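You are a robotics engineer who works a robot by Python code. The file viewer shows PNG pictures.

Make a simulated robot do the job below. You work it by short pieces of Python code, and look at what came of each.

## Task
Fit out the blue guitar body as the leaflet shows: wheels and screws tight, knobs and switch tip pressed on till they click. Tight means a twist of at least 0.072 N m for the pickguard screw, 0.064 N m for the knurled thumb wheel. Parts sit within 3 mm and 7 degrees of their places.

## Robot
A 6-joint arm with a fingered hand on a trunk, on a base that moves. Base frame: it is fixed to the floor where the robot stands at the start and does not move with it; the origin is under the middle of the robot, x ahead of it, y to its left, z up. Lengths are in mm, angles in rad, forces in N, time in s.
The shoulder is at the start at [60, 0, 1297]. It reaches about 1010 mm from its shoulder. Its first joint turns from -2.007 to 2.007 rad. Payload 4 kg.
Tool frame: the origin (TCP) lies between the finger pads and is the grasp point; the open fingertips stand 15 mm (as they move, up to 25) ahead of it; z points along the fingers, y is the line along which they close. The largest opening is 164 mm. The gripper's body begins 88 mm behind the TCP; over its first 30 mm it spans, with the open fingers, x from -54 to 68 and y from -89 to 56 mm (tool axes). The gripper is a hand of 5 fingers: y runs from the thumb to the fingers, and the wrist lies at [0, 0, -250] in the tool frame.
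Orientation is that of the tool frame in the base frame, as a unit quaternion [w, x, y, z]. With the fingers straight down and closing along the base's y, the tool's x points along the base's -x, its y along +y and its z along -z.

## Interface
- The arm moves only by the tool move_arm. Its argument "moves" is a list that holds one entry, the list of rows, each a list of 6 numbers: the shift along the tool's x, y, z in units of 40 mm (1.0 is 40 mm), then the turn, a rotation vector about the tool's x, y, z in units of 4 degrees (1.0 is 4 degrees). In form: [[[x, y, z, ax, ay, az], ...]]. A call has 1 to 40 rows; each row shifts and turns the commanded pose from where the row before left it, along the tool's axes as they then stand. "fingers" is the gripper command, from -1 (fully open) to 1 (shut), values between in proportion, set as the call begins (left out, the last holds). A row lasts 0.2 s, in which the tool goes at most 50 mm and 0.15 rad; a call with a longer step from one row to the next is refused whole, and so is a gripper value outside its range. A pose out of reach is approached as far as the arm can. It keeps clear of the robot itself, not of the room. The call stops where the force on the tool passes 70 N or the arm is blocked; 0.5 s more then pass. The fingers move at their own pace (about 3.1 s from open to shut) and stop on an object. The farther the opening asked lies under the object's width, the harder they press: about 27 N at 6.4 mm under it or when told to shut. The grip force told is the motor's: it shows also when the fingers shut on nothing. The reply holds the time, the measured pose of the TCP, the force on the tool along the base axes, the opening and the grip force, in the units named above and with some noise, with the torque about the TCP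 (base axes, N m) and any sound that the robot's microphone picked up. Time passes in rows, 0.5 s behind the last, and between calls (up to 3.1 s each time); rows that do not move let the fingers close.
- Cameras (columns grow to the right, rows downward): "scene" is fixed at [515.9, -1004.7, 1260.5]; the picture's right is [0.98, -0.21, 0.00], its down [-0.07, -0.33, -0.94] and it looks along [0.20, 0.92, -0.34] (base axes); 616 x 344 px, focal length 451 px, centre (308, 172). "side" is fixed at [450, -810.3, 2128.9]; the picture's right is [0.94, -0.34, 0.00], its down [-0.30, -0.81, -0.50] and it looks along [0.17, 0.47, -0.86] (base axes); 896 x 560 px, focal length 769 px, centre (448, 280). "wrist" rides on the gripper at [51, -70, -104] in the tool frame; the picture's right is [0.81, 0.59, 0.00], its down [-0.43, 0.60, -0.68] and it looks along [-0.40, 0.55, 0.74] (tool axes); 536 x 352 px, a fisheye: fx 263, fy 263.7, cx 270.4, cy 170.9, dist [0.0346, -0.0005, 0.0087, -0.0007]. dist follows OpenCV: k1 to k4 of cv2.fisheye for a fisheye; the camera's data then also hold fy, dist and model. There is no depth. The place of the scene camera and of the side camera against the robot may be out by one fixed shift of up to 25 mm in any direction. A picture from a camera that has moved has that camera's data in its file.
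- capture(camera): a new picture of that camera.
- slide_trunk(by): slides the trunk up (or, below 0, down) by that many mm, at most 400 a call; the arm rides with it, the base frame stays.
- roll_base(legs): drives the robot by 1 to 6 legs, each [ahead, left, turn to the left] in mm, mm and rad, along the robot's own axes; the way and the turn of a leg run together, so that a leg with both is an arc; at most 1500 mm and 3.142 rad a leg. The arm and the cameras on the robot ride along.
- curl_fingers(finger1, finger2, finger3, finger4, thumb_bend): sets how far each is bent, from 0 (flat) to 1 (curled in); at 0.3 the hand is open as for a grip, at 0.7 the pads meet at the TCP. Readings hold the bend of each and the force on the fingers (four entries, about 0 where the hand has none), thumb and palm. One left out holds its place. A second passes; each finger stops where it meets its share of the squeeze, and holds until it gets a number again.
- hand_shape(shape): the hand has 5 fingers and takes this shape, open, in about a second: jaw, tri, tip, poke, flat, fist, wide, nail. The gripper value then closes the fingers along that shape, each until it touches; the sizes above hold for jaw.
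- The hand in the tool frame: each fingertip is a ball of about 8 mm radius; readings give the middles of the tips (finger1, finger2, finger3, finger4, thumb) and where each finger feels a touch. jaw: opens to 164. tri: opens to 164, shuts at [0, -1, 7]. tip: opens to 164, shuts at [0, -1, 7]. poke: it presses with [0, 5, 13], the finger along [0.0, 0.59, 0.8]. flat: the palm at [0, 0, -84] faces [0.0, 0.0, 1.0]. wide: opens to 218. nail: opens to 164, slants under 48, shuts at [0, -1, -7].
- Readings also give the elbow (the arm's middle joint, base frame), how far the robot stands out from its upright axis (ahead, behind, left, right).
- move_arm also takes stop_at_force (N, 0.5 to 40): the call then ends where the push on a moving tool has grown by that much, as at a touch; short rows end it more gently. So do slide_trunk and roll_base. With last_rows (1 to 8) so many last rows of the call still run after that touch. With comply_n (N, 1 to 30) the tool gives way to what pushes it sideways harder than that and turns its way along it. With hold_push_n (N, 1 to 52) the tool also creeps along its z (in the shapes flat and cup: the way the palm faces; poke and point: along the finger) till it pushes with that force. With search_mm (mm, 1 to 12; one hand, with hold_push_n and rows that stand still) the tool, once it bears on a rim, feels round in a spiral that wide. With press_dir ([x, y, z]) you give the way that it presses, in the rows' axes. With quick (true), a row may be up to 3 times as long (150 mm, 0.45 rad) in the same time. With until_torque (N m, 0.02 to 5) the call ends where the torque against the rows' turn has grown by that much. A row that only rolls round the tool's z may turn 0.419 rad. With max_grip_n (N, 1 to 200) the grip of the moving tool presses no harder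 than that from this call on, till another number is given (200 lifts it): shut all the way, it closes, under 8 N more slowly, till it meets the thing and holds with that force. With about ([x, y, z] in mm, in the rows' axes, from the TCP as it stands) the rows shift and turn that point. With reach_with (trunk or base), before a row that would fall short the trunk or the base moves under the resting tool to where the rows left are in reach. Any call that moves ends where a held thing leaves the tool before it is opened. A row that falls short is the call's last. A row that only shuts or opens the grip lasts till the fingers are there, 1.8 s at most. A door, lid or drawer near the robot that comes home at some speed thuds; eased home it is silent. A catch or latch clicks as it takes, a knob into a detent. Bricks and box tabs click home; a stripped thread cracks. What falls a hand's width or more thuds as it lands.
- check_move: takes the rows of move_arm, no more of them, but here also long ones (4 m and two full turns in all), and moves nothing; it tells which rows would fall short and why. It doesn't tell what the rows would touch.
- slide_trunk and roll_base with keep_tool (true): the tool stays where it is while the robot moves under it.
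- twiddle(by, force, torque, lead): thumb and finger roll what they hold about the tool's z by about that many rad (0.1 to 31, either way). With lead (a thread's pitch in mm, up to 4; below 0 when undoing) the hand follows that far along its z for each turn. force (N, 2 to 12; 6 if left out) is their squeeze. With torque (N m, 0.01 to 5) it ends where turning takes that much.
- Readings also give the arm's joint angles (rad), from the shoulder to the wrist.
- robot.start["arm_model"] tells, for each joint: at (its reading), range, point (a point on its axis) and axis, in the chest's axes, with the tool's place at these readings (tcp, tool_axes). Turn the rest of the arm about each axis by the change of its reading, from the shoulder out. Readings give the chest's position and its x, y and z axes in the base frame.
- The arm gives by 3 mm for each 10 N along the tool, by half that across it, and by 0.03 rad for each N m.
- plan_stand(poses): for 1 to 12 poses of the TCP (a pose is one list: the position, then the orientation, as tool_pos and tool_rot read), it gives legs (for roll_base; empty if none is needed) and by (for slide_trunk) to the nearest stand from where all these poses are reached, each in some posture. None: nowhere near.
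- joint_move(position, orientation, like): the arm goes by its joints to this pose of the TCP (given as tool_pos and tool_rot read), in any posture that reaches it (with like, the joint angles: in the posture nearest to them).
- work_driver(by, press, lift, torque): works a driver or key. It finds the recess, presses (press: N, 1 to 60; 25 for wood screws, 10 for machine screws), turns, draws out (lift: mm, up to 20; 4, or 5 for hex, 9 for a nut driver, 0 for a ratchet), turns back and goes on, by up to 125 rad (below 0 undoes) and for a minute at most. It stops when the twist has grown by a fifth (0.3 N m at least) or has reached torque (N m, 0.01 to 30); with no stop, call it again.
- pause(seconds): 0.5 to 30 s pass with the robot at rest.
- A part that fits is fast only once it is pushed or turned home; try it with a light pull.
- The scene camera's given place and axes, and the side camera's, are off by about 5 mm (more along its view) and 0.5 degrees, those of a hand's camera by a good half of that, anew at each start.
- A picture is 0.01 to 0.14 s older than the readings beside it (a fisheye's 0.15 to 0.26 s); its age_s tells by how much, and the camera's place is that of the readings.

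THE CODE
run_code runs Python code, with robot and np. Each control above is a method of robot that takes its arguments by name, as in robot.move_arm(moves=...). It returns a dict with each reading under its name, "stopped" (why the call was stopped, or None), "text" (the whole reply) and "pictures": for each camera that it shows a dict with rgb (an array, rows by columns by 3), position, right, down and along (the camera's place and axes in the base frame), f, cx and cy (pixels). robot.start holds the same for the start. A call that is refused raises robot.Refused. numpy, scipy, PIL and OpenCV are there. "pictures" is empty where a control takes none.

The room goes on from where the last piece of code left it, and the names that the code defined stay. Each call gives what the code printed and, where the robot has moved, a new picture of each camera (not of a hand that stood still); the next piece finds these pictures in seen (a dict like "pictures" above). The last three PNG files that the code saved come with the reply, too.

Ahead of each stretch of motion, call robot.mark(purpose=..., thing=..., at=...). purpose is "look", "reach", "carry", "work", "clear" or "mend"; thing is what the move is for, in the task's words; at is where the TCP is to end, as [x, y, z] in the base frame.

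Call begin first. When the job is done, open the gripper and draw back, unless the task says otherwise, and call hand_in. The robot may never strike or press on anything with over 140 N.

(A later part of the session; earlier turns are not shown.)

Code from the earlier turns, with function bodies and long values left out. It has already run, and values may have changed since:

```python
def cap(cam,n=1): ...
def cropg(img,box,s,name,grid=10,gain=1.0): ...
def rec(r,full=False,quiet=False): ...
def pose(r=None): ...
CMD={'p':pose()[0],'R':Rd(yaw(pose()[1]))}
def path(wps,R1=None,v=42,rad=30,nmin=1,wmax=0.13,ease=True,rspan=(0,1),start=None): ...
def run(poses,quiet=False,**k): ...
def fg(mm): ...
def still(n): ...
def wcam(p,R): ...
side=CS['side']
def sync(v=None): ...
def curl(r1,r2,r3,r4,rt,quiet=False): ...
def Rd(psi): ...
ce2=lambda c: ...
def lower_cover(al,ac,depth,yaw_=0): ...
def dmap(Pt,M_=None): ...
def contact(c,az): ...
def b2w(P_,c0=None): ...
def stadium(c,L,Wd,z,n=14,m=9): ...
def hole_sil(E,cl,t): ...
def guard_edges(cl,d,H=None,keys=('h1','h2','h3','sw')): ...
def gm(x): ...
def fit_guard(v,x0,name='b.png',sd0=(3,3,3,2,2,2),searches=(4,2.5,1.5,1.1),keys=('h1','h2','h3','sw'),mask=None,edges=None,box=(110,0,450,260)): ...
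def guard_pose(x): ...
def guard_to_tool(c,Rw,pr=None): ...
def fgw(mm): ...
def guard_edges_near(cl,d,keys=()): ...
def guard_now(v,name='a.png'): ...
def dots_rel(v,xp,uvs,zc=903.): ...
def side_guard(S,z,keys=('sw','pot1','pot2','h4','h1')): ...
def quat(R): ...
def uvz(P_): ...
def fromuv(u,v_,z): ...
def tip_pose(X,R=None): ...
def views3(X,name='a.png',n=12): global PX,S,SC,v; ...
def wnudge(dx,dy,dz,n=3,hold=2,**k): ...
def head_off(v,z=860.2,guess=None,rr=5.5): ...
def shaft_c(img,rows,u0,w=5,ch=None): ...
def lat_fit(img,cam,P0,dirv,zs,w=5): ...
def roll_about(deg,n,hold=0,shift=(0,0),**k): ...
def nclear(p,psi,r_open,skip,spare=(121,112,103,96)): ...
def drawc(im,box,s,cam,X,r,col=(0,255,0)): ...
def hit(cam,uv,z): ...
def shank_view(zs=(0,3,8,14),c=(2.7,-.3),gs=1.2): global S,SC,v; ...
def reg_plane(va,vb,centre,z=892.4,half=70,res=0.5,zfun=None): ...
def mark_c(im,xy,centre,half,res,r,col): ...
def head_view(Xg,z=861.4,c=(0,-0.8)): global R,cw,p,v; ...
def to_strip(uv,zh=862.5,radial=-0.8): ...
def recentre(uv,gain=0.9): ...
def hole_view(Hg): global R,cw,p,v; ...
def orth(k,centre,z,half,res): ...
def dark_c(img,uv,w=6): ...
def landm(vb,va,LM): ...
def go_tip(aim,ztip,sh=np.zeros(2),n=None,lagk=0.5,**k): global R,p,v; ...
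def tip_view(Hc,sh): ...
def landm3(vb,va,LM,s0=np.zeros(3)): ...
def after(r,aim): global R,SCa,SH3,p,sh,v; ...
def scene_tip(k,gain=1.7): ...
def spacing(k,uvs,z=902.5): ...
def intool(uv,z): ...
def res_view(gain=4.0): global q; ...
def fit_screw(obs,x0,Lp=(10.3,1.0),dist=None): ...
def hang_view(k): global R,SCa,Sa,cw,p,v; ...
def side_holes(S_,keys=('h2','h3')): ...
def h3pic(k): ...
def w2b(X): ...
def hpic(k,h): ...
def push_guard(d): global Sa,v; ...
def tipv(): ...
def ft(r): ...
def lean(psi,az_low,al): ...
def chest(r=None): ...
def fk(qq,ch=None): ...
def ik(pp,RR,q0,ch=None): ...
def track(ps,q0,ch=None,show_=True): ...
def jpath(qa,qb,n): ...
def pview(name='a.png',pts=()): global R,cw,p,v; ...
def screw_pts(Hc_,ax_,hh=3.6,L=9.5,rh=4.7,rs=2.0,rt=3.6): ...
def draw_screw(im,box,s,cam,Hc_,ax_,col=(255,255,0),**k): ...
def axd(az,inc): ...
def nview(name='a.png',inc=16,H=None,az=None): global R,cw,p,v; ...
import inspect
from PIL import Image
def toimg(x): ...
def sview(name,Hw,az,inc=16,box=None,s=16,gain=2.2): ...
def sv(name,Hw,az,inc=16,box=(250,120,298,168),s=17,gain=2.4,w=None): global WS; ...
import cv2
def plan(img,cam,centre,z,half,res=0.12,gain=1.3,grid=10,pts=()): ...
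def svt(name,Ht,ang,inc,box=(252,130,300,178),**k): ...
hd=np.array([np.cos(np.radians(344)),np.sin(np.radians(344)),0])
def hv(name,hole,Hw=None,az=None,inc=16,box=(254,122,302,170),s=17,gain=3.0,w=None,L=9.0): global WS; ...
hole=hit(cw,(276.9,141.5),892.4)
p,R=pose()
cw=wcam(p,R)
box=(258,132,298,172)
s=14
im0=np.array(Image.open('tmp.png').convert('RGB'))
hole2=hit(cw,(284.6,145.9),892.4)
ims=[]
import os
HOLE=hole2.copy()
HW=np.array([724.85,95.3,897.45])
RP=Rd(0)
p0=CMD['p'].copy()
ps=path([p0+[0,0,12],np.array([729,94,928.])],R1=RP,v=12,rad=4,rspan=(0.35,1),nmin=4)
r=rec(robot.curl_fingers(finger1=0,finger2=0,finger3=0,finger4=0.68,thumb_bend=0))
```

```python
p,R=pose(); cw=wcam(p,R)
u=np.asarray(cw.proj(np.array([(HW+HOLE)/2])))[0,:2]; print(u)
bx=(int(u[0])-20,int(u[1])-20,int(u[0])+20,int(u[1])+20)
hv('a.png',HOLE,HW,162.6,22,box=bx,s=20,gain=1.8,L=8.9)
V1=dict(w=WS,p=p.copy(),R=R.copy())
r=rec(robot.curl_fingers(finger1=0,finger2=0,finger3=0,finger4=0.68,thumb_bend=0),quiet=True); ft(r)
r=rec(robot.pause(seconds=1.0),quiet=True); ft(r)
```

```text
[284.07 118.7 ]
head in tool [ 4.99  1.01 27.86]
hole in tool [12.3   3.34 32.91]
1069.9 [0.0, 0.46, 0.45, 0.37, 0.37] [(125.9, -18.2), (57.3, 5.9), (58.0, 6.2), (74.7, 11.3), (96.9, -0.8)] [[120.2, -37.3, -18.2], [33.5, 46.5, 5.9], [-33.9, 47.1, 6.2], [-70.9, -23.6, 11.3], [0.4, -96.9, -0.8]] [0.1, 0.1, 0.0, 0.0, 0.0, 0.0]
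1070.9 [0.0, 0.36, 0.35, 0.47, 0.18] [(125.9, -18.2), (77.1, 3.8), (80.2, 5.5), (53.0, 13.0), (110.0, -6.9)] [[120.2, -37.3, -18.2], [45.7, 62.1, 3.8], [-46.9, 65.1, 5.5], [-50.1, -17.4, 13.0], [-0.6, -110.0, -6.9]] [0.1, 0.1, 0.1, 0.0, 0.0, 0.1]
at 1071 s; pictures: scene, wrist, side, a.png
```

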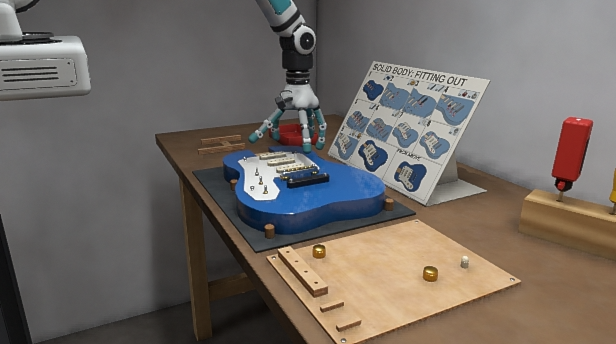

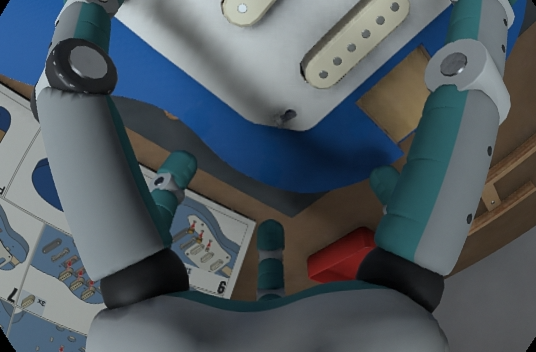

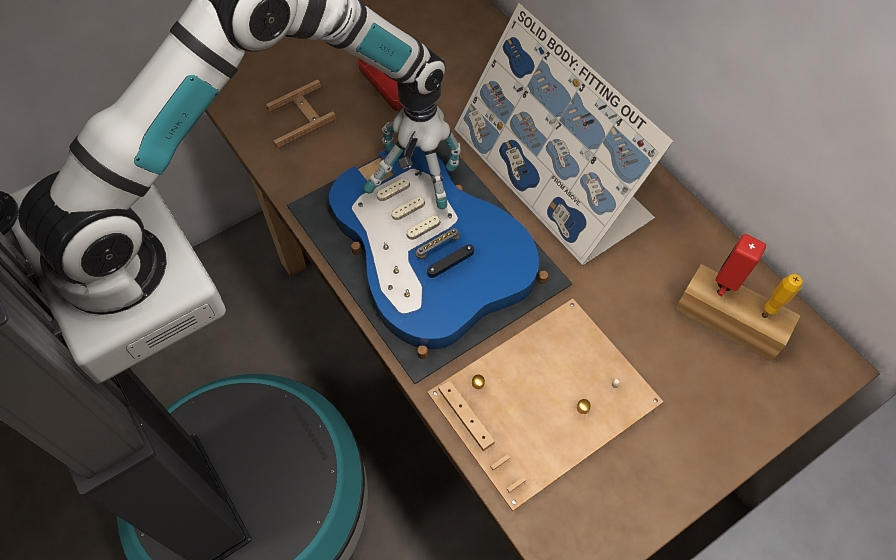

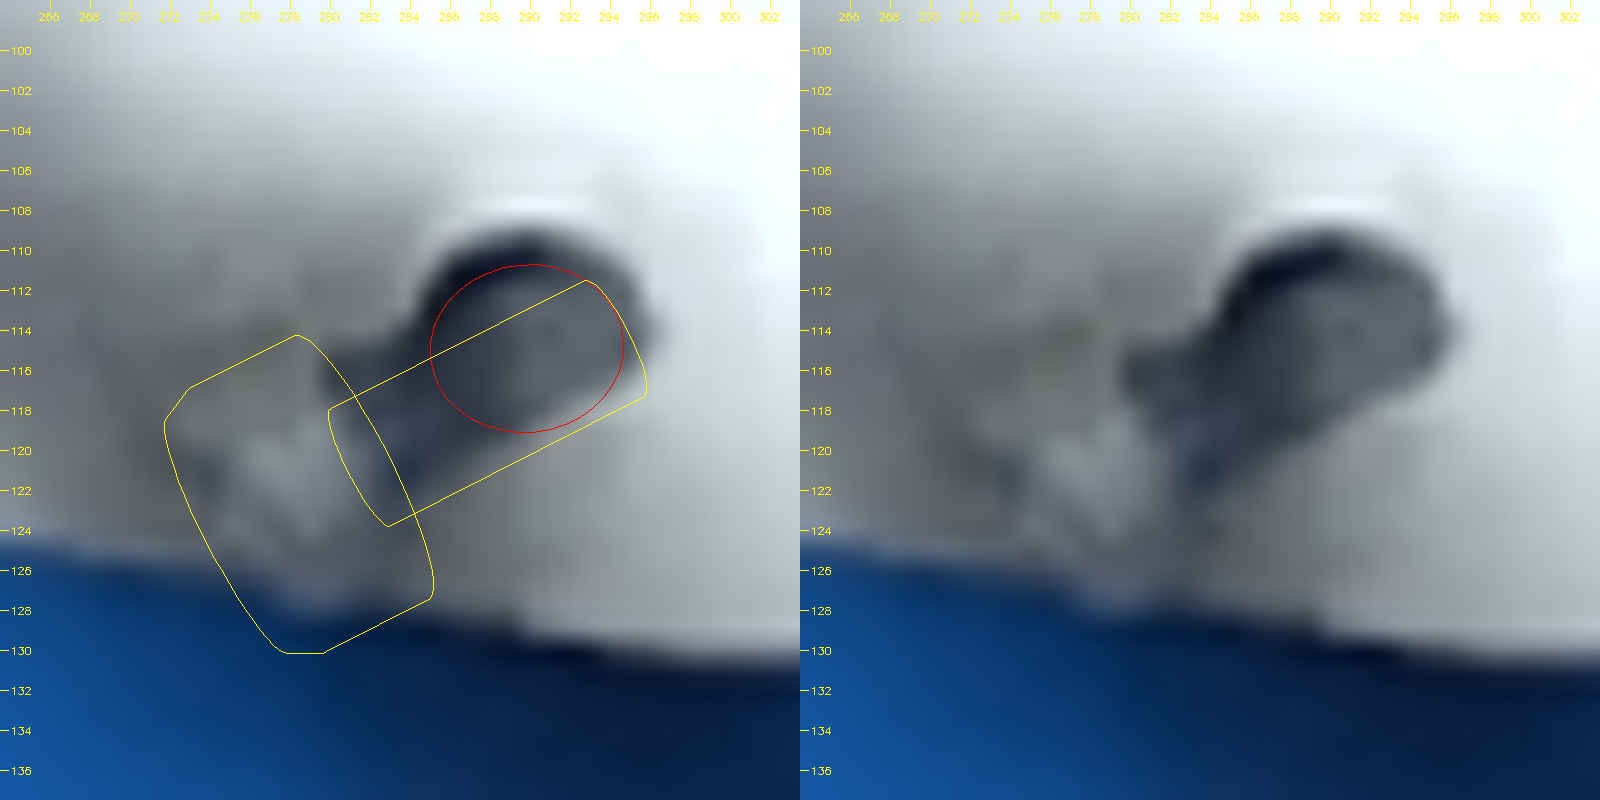

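```python
r=rec(robot.pause(seconds=2.5),quiet=True); ft(r)
p,R=pose(); cw=wcam(p,R)
WS=cap('wrist',8)
Bt=np.array(r['fingertips'][3])
def ballv(name,Bt,box,s=14,gain=1.8,rad=8.0,extra=None,w=None):
    p,R=pose(); cw=wcam(p,R); w=w or WS
    cropg(w['f32'],box,s,'tmp.png',grid=4,gain=gain)
    im=np.array(Image.open('tmp.png').convert('RGB')); os.remove('tmp.png'); im0=im.copy()
    B=p+R@np.array(Bt); cpos=p+R@np.array([51,-70,-104.]); v=B-cpos; v/=np.linalg.norm(v)
    e1=np.cross(v,[0,0,1.]); e1/=np.linalg.norm(e1); e2=np.cross(v,e1)
    a=np.radians(np.arange(0,360,6)); c=B+rad*(np.outer(np.cos(a),e1)+np.outer(np.sin(a),e2))
    cv2.polylines(im,[np.round((np.asarray(cw.proj(c))[:,:2]+0.5-np.array(box[:2]))*s).astype(np.int32)],True,(255,0,255),1)
    if extra is not None:
        hole,Hw,az,inc=extra
        c=np.stack([hole[0]+3*np.cos(a),hole[1]+3*np.sin(a),np.full_like(a,892.4)],-1)
        cv2.polylines(im,[np.round((np.asarray(cw.proj(c))[:,:2]+0.5-np.array(box[:2]))*s).astype(np.int32)],True,(255,0,0),1)
        draw_screw(im,box,s,cw,np.array(Hw,float),axd(az,inc),L=8.9,hh=4.6,rh=4.5,rt=4.0)
    Image.fromarray(np.hstack([im,im0])).save(name)
    print('ball',np.round(B,2),'ball-hole',np.round(B-HOLE,2))
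ballv('a.png',Bt,(224,104,304,184),s=10)
```

```text
1073.4 [0.0, 0.2, 0.14, 0.66, 0.0] [(125.9, -18.2), (102.7, -3.7), (110.7, -6.2), (14.9, 8.1), (118.2, -13.2)] [[120.2, -37.3, -18.2], [60.6, 82.9, -3.7], [-65.3, 89.4, -6.2], [-14.2, -4.5, 8.1], [-0.2, -118.2, -13.2]] [0.1, 0.0, 0.0, 0.0, 0.0, 0.1]
ball [744.08  89.87 917.19] ball-hole [26.55 -7.75 24.79]
at 1073 s; pictures: scene, wrist, side, a.png
```

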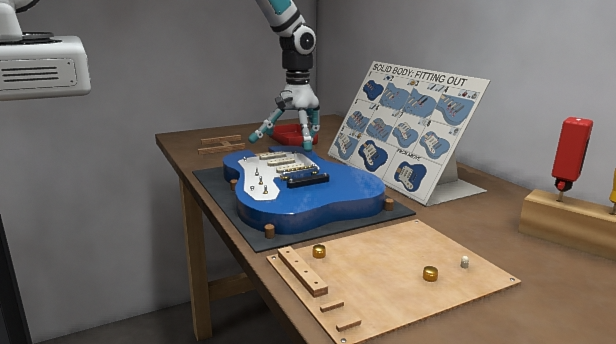

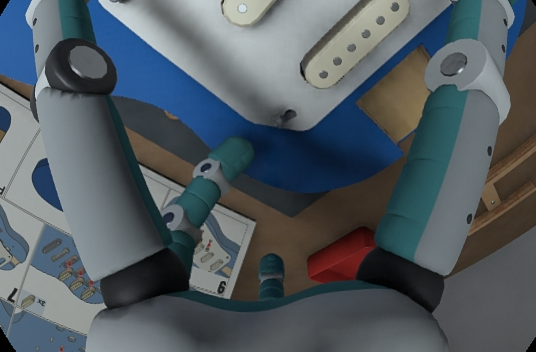

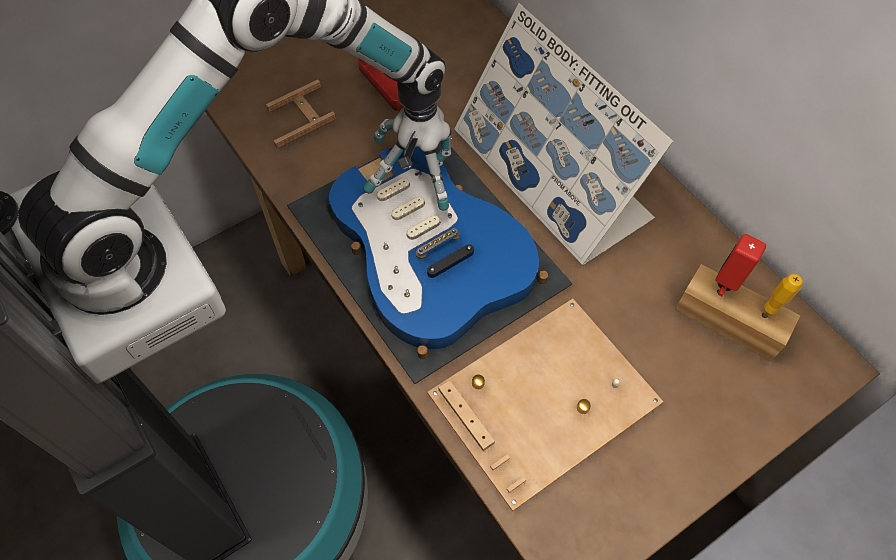

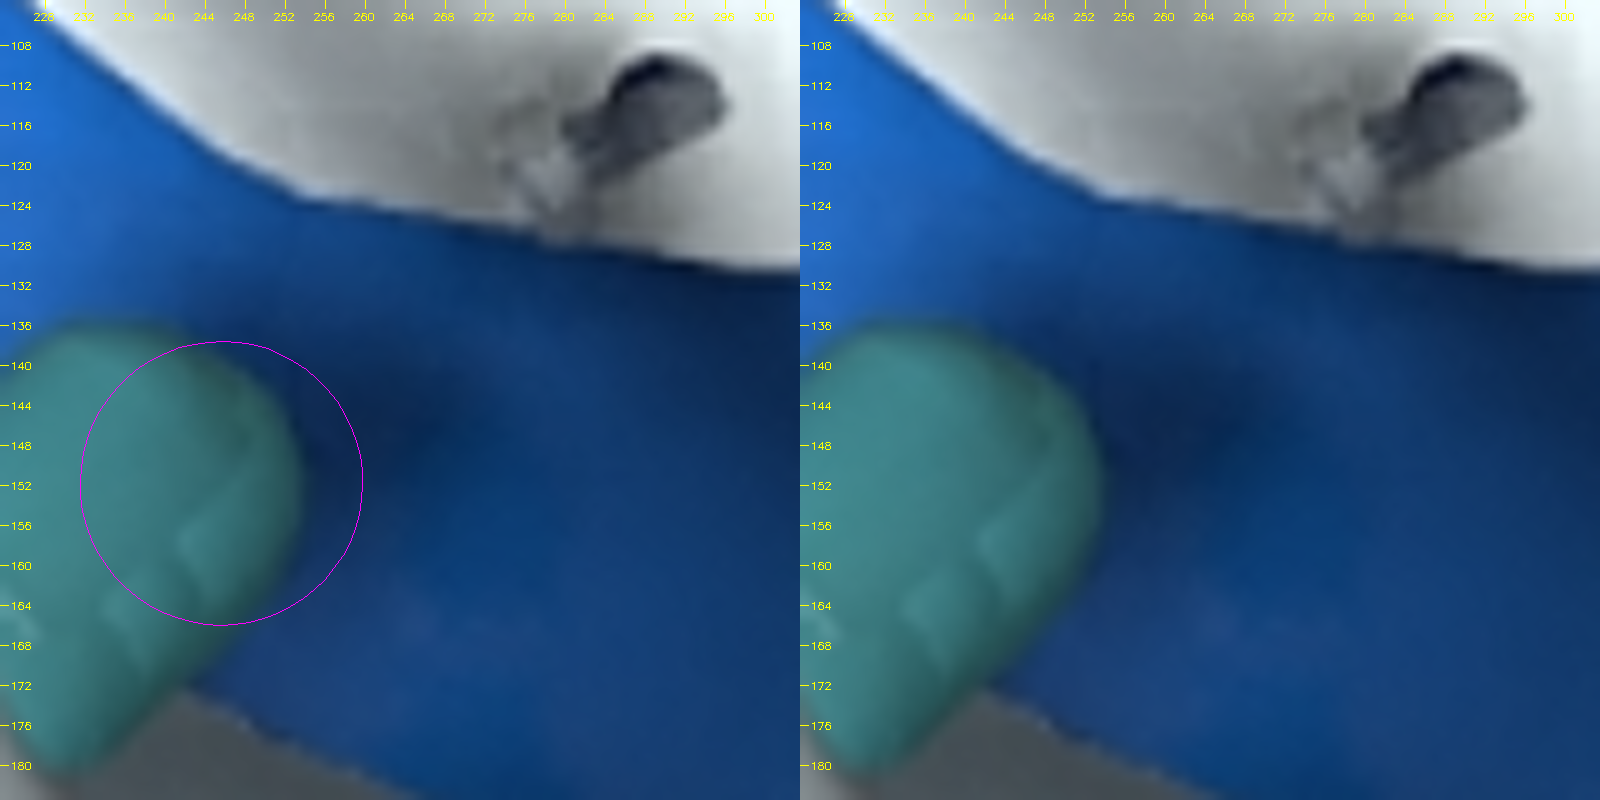

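```python
sync()
r=run(path([CMD['p']+[-4.2,0.8,-15.2]],v=5,nmin=5),stop_at_force=3)
ft(r)
WS=cap('wrist',8)
Bt=np.array(r['fingertips'][3])
ballv('a.png',Bt,(232,116,304,180),s=11,extra=(HOLE,HW,162.6,22))
```

```text
{'t': 1075.1, 'tool_pos': [723.5, 94.3, 911.7], 'tool_rot': [-0.002, 0.0, 1.0, -0.002], 'wrist_force': [1.0, 0.1, 0.4], 'wrist_torque': [0.03, 0.02, 0.0], 'finger_gap': 129.3, 'finger_force': 0.0, 'stopped': None}
   >> ["joints allow a turn about the tool's z of: [4.189, -1.745]"]
   err [-2.2 -0.9  1.6] [-0.    0.11 -0.  ] tips [[120.2, -37.3, -18.2], [67.2, 93.0, -9.0], [-70.0, 95.6, -10.8], [-11.8, -4.4, 7.0], [-0.2, -118.2, -13.2]] ff [0.1, 0.1, 0.0, 0.1, 0.0, 0.0]
1075.1 [0.0, 0.1, 0.02, 0.68, 0.0] [(125.9, -18.2), (114.7, -9.0), (118.5, -10.8), (12.6, 7.0), (118.2, -13.2)] [[120.2, -37.3, -18.2], [67.2, 93.0, -9.0], [-70.0, 95.6, -10.8], [-11.8, -4.4, 7.0], [-0.2, -118.2, -13.2]] [0.1, 0.1, 0.0, 0.1, 0.0, 0.0]
ball [735.27  89.87 904.67] ball-hole [17.74 -7.74 12.27]
at 1075 s; pictures: scene, wrist, side, a.png
```

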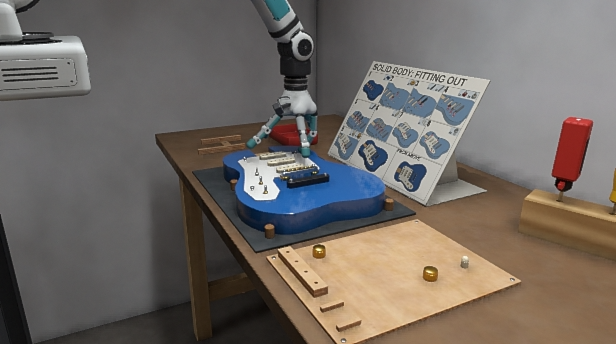

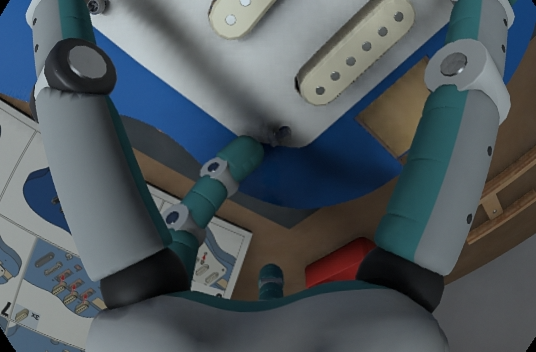

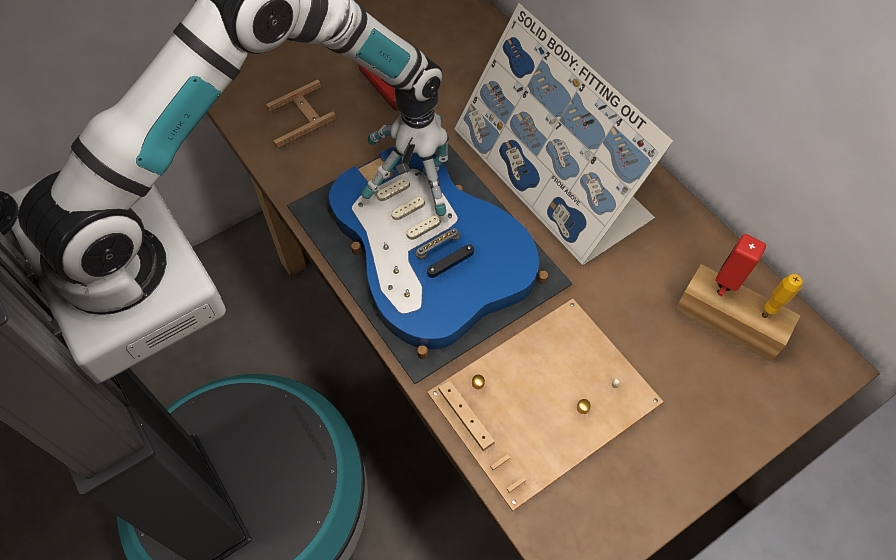

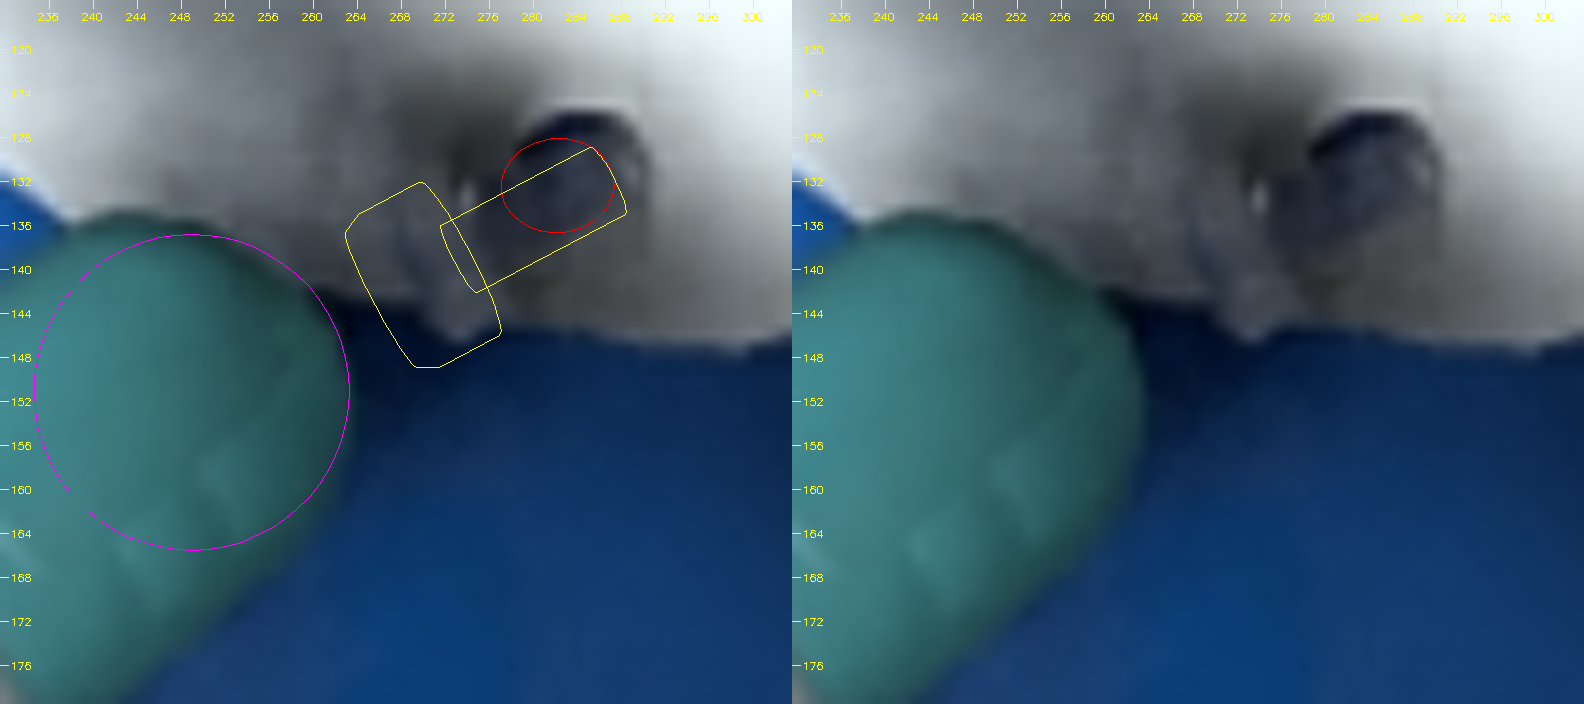

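```python
def relv(hpx,name='a.png',az=162.6,inc=22,box=(240,112,304,176),gain=2.4,back=7.7,Hz=5.05):
    global HOLE
    p,R=pose(); cw=wcam(p,R)
    HOLE=hit(cw,hpx,892.4)
    f=np.array([np.cos(np.radians(az)),np.sin(np.radians(az)),0]); l=np.array([-f[1],f[0],0])
    B=p+R@BT
    print('hole',np.round(HOLE,2),'ball fwd,left,up',np.round([(B-HOLE)@f,(B-HOLE)@l,(B-HOLE)[2]],2))
    ballv(name,BT,box,s=12,gain=gain,extra=(HOLE,HOLE-back*f+[0,0,Hz],az,inc))
BT=np.array([-11.8,-4.2,7.2])
WS=cap('wrist',16)
relv((284.7,130.1))
```

```text
hole [715.43  97.17 892.4 ] ball fwd,left,up [-21.05   0.85  12.07]
ball [735.27  90.07 904.47] ball-hole [19.84 -7.1  12.07]
at 1075 s; pictures: a.png
```

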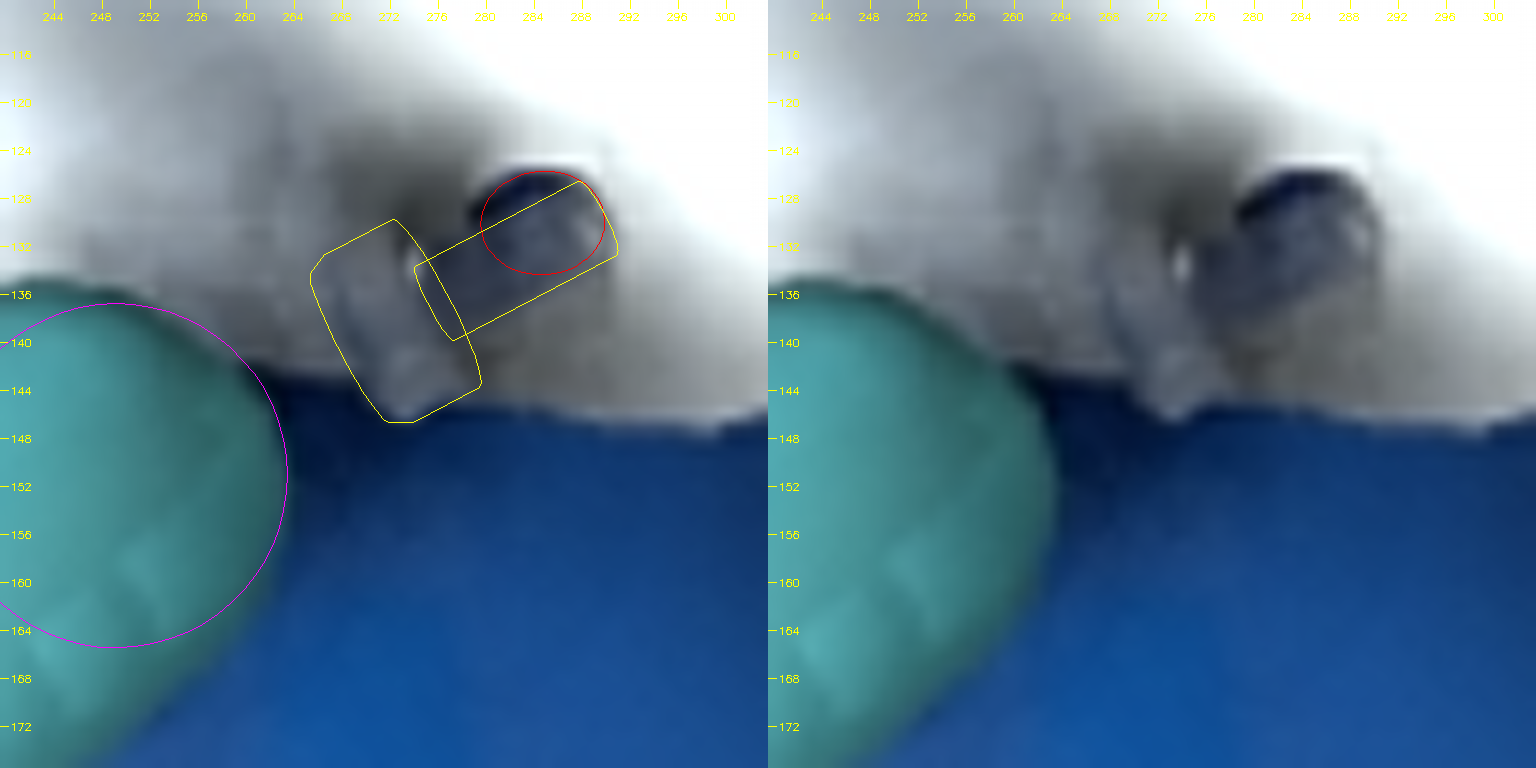

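```python
FW=np.array([np.cos(np.radians(162.6)),np.sin(np.radians(162.6)),0]); LF=np.array([-FW[1],FW[0],0]); UP=np.array([0,0,1.])
def step(f,l,u,n=3,**k):
    p0=CMD['p'].copy(); d=f*FW+l*LF+u*UP
    r=run([(p0+d*(i+1)/n,CMD['R']) for i in range(n)],quiet=True,**k)
    print(r['t'],r['tool_pos'],'F',r['wrist_force'],'ff',r['finger forces'],'tip',r['fingertips'][3],'touch',r.get('touch'),r['stopped'])
    return r
def holepx(guess,w=None):
    """fit the dark upper rim of the hole by template from the last good view"""
    return guess
robot.mark(purpose='work',thing='pickguard screw',at=[712.0,99.0,915.0])
r=step(3.0,-0.8,-2.8)
WS=cap('wrist',16)
p,R=pose(); u=np.asarray(wcam(p,R).proj(np.array([HOLE])))[0,:2]; print(u)
relv(u)
```

```text
1076.0 [721.1, 96.0, 909.6] F [1.0, -0.1, 1.1] ff [0.1, 0.0, 0.0, 0.1, 0.1, 0.0] tip [-11.8, -4.4, 7.0] touch None None
[279.74 132.17]
hole [715.43  97.17 892.4 ] ball fwd,left,up [-18.26  -0.06   9.97]
ball [732.87  91.77 902.37] ball-hole [17.44 -5.4   9.97]
at 1076 s; pictures: scene, wrist, side, a.png
```

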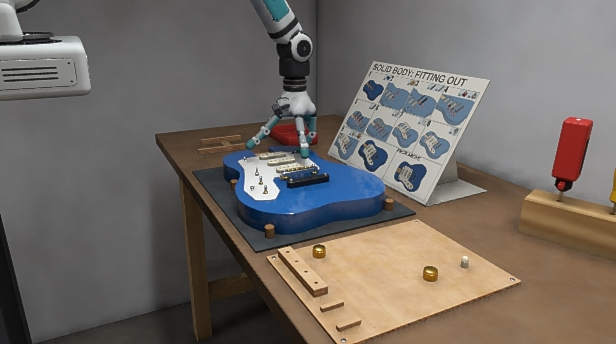

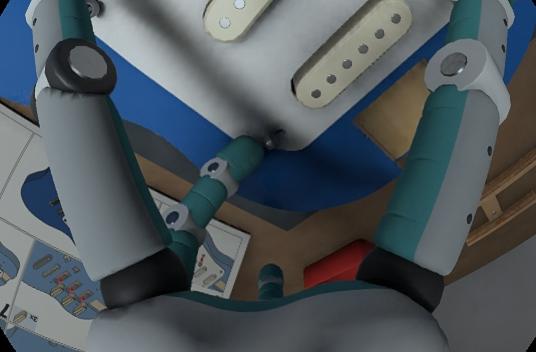

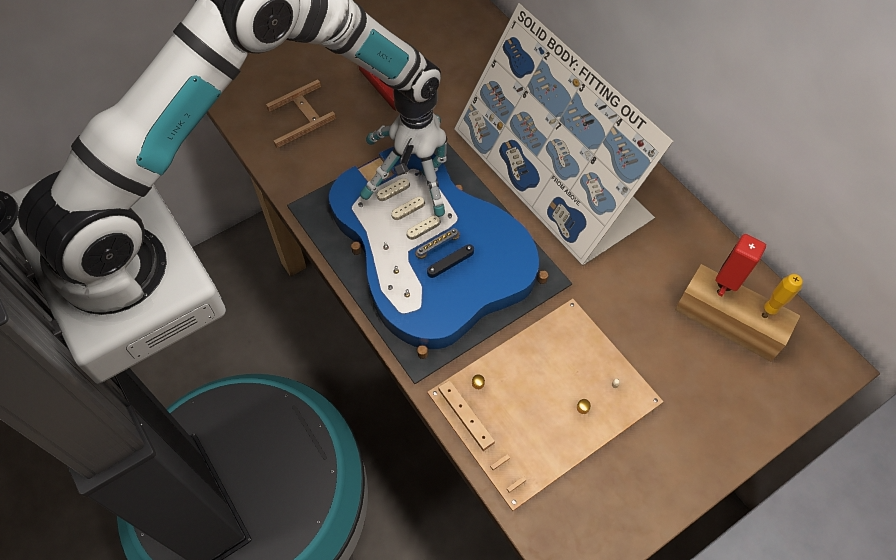

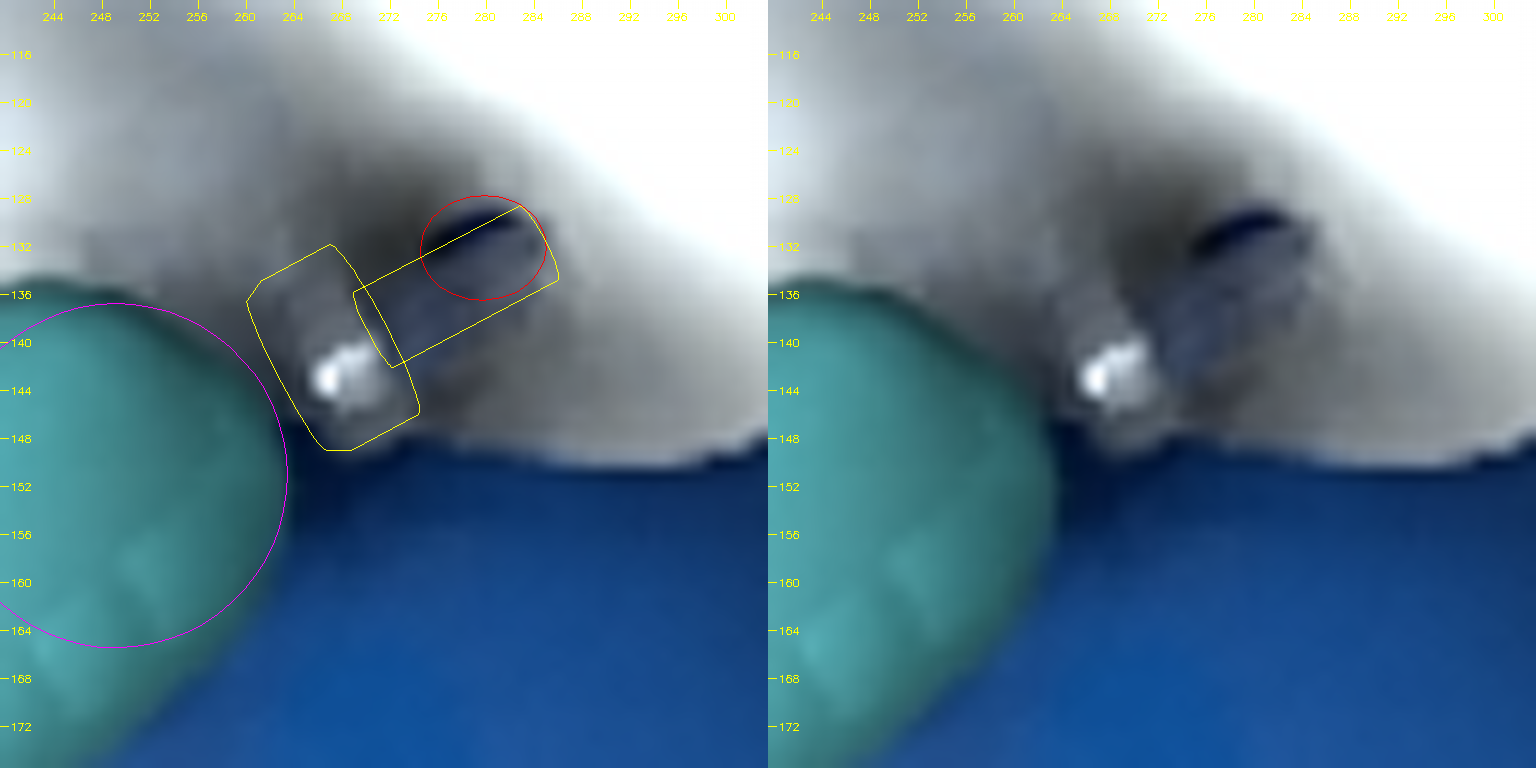

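```python
r=step(2.0,-0.4,-0.8)
WS=cap('wrist',16)
p,R=pose(); u=np.asarray(wcam(p,R).proj(np.array([HOLE])))[0,:2]; print(u)
relv(u+[0.2,1.0])
```

```text
1076.8 [719.7, 97.5, 908.2] F [0.1, -0.6, 1.7] ff [0.0, 0.1, 0.1, 1.2, 0.1, 0.0] tip [-11.8, -4.4, 7.0] touch [None, None, None, [-9.7, -3.2, 16.2], None] None
[276.33 132.96]
hole [715.74  97.8  892.4 ] ball fwd,left,up [-16.38  -0.39   8.59]
ball [731.49  93.27 900.99] ball-hole [15.75 -4.53  8.59]
at 1077 s; pictures: scene, wrist, side, a.png
```

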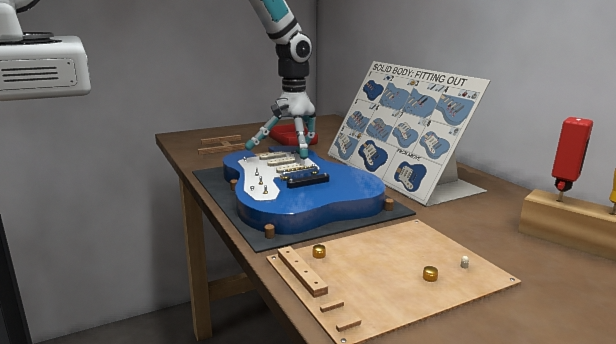

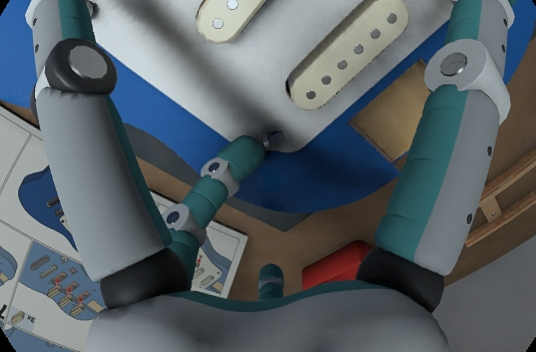

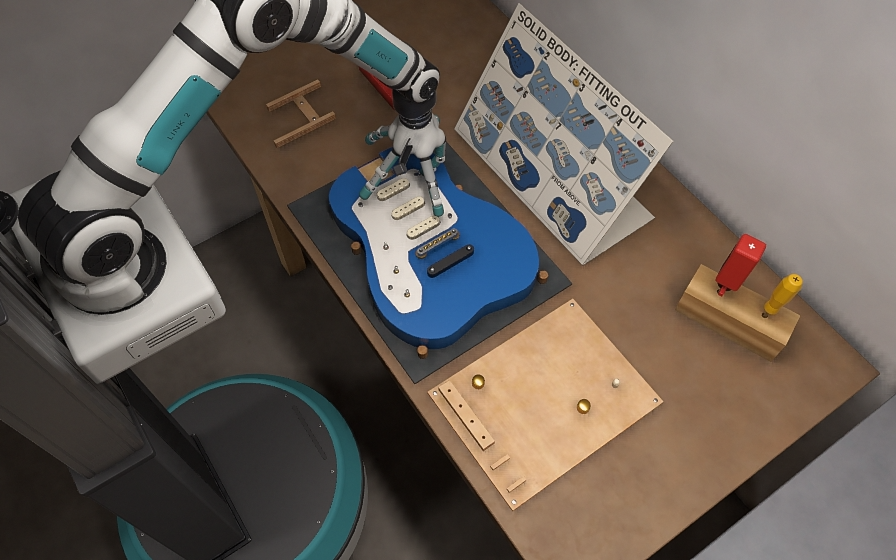

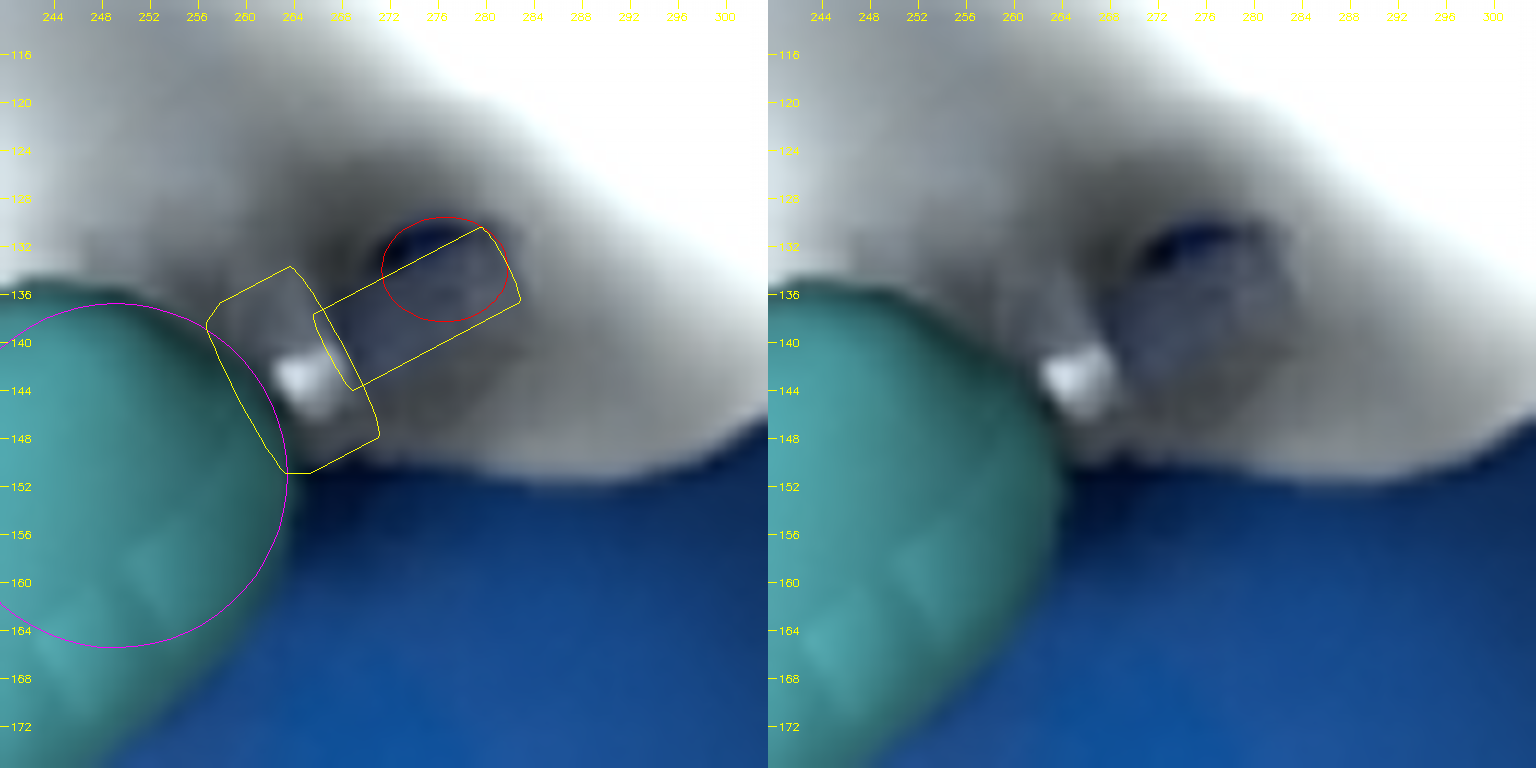

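```python
def stepv(f,l,u,inc=22,back=7.7,Hz=5.05,dpx=(0,0),az=162.6,**k):
    global WS
    r=step(f,l,u,**k)
    WS=cap('wrist',16)
    p,R=pose(); u_=np.asarray(wcam(p,R).proj(np.array([HOLE])))[0,:2]
    relv(u_+np.array(dpx),inc=inc,back=back,Hz=Hz,az=az,box=(244,116,292,164))
    return r
def relv(hpx,name='a.png',az=162.6,inc=22,box=(244,116,292,164),gain=2.6,back=7.7,Hz=5.05):
    global HOLE
    p,R=pose(); cw=wcam(p,R)
    HOLE=hit(cw,hpx,892.4)
    f=np.array([np.cos(np.radians(az)),np.sin(np.radians(az)),0]); l=np.array([-f[1],f[0],0])
    B=p+R@BT
    print('hole px',np.round(hpx,1),'hole',np.round(HOLE,2),'ball fwd,left,up',np.round([(B-HOLE)@FW,(B-HOLE)@LF,(B-HOLE)[2]],2))
    ballv(name,BT,box,s=16,gain=gain,extra=(HOLE,HOLE-back*f+[0,0,Hz],az,inc))
r=stepv(0.9,0,1.6)
```

```text
1078.5 [719.1, 97.4, 909.7] F [0.5, -0.8, -0.1] ff [0.1, 0.0, 0.0, 0.0, 0.0, 0.1] tip [-11.8, -4.4, 7.0] touch None None
hole px [275.7 133.1] hole [715.74  97.8  892.4 ] ball fwd,left,up [-15.84  -0.11  10.09]
ball [730.89  93.17 902.49] ball-hole [15.15 -4.63 10.09]
at 1079 s; pictures: scene, wrist, side, a.png
```

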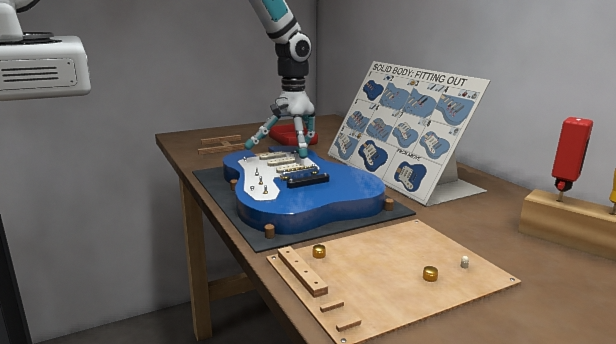

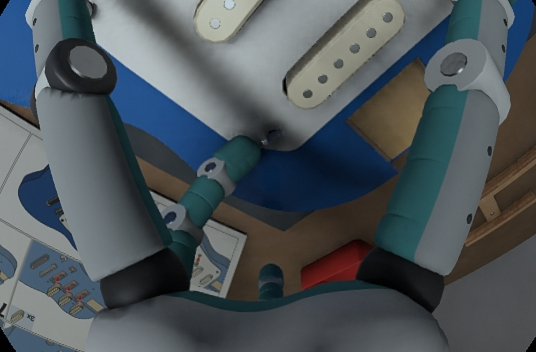

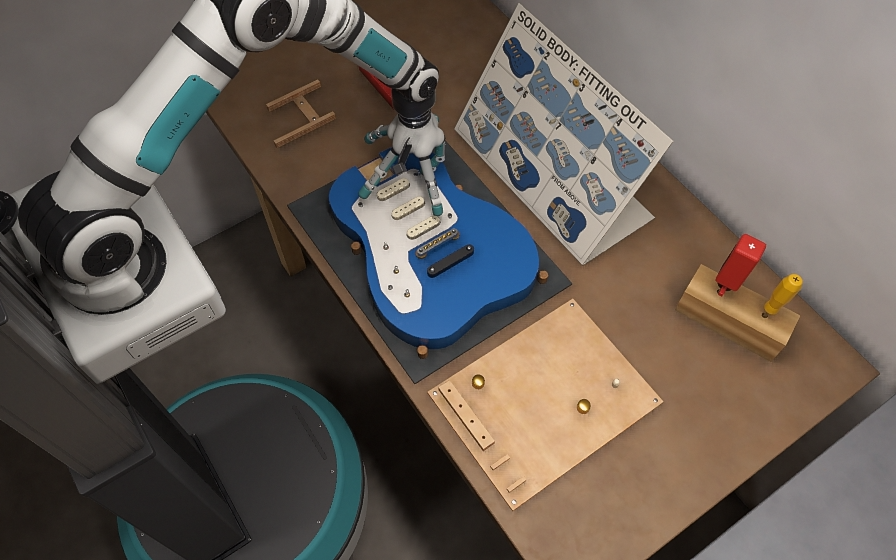

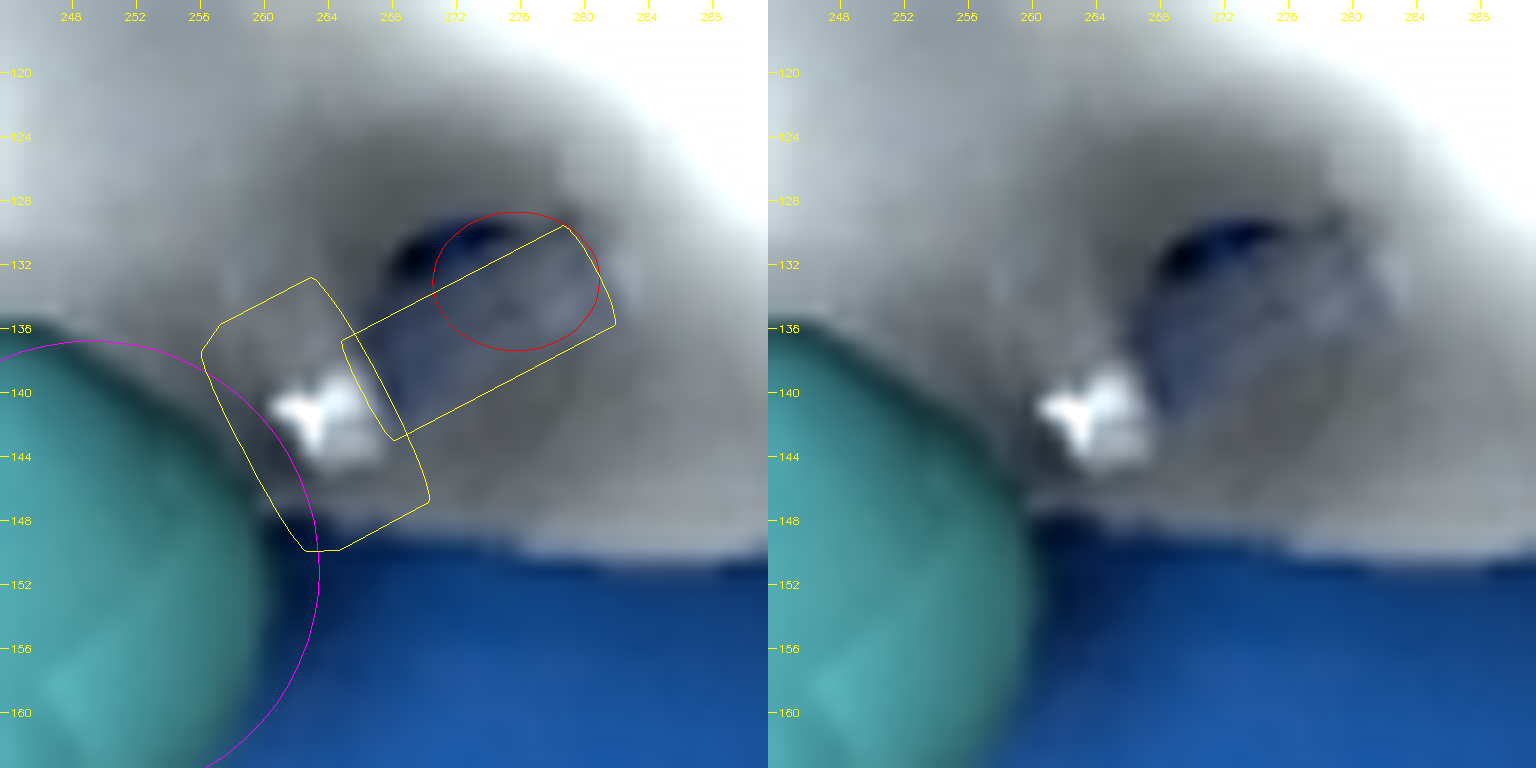

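```python
robot.mark(purpose='mend',thing='pickguard screw',at=[700.0,103.0,909.0])
p0=CMD['p'].copy()
wp=[p0-1.0*FW+13*UP,p0+29*FW+13*UP,p0+29*FW-0.5*UP]
ps=path(wp,v=9,rad=4)
for pp,RR in ps: print(np.round([(pp-p0)@FW,(pp-p0)[2]],1),end=' ')
r=run(ps,stop_at_force=3)
WS=cap('wrist',16)
p,R=pose(); u=np.asarray(wcam(p,R).proj(np.array([HOLE])))[0,:2]; print(u)
relv(u,inc=16,back=6.6,box=(204,128,268,192))
```

```text
[-0.2  2. ] [-0.6  7.8] [ 3.3 13. ] [11.2 13. ] [19. 13.] [26.8 12.7] [29.   5.8] [29.   1.1] [29.  -0.5] {'t': 1081.1, 'tool_pos': [689.5, 106.7, 908.8], 'tool_rot': [-0.002, 0.0, 1.0, -0.002], 'wrist_force': [-0.2, -0.8, -0.8], 'wrist_torque': [0.02, 0.01, 0.0], 'finger_gap': 129.3, 'finger_force': 0.0, 'stopped': None}
   >> ["joints allow a turn about the tool's z of: [4.014, -1.92]"]
   err [-3.26 -0.08  1.2 ] [-0.    0.11 -0.  ] tips [[120.2, -37.3, -18.2], [67.7, 94.2, -10.5], [-70.0, 95.6, -10.8], [-11.8, -4.4, 7.0], [-0.2, -118.2, -13.2]] ff [0.1, 0.0, 0.0, 0.0, 0.0, 0.0]
[226.59 148.16]
hole px [226.6 148.2] hole [715.74  97.8  892.4 ] ball fwd,left,up [15.2  -0.13  9.17]
ball [701.27 102.47 901.57] ball-hole [-14.47   4.67   9.17]
at 1081 s; pictures: scene, wrist, side
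```

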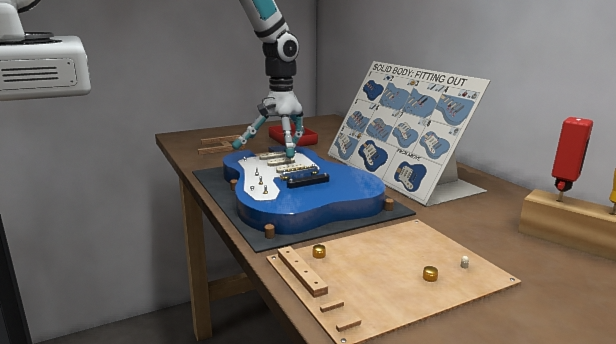

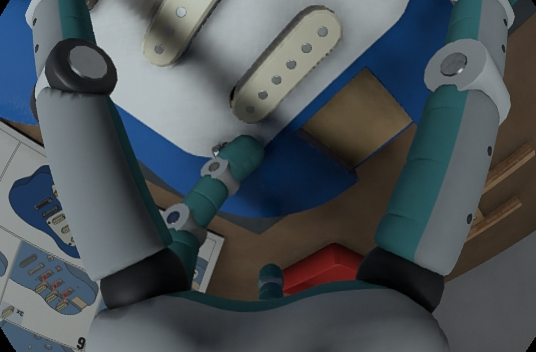

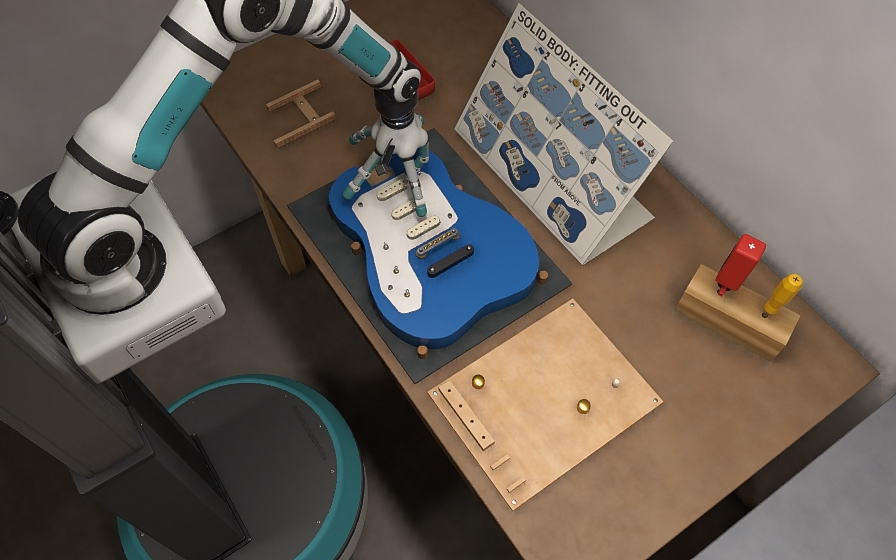

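View /tmp/a.png

```text
The path /tmp/a.png does not exist. Please provide a valid path.
```

```python
print(os.getcwd())
p,R=pose(); u=np.asarray(wcam(p,R).proj(np.array([HOLE])))[0,:2]
ballv('b.png',BT,(200,124,268,184),s=12,gain=1.8,extra=(HOLE,HOLE-6.0*FW+[0,0,5],162.6,16))
Sn=cap('side',6)
uu=np.asarray(side.proj(np.array([HOLE])))[0,:2]; print(uu)
cropg(Sn['f32'],(int(uu[0])-25,int(uu[1])-25,int(uu[0])+25,int(uu[1])+25),14,'c.png',grid=5)
```

```text
/workdir/runs/start0
ball [701.27 102.47 901.57] ball-hole [-14.47   4.67   9.17]
[415.87 174.54]
at 1081 s; pictures: b.png, c.png
```

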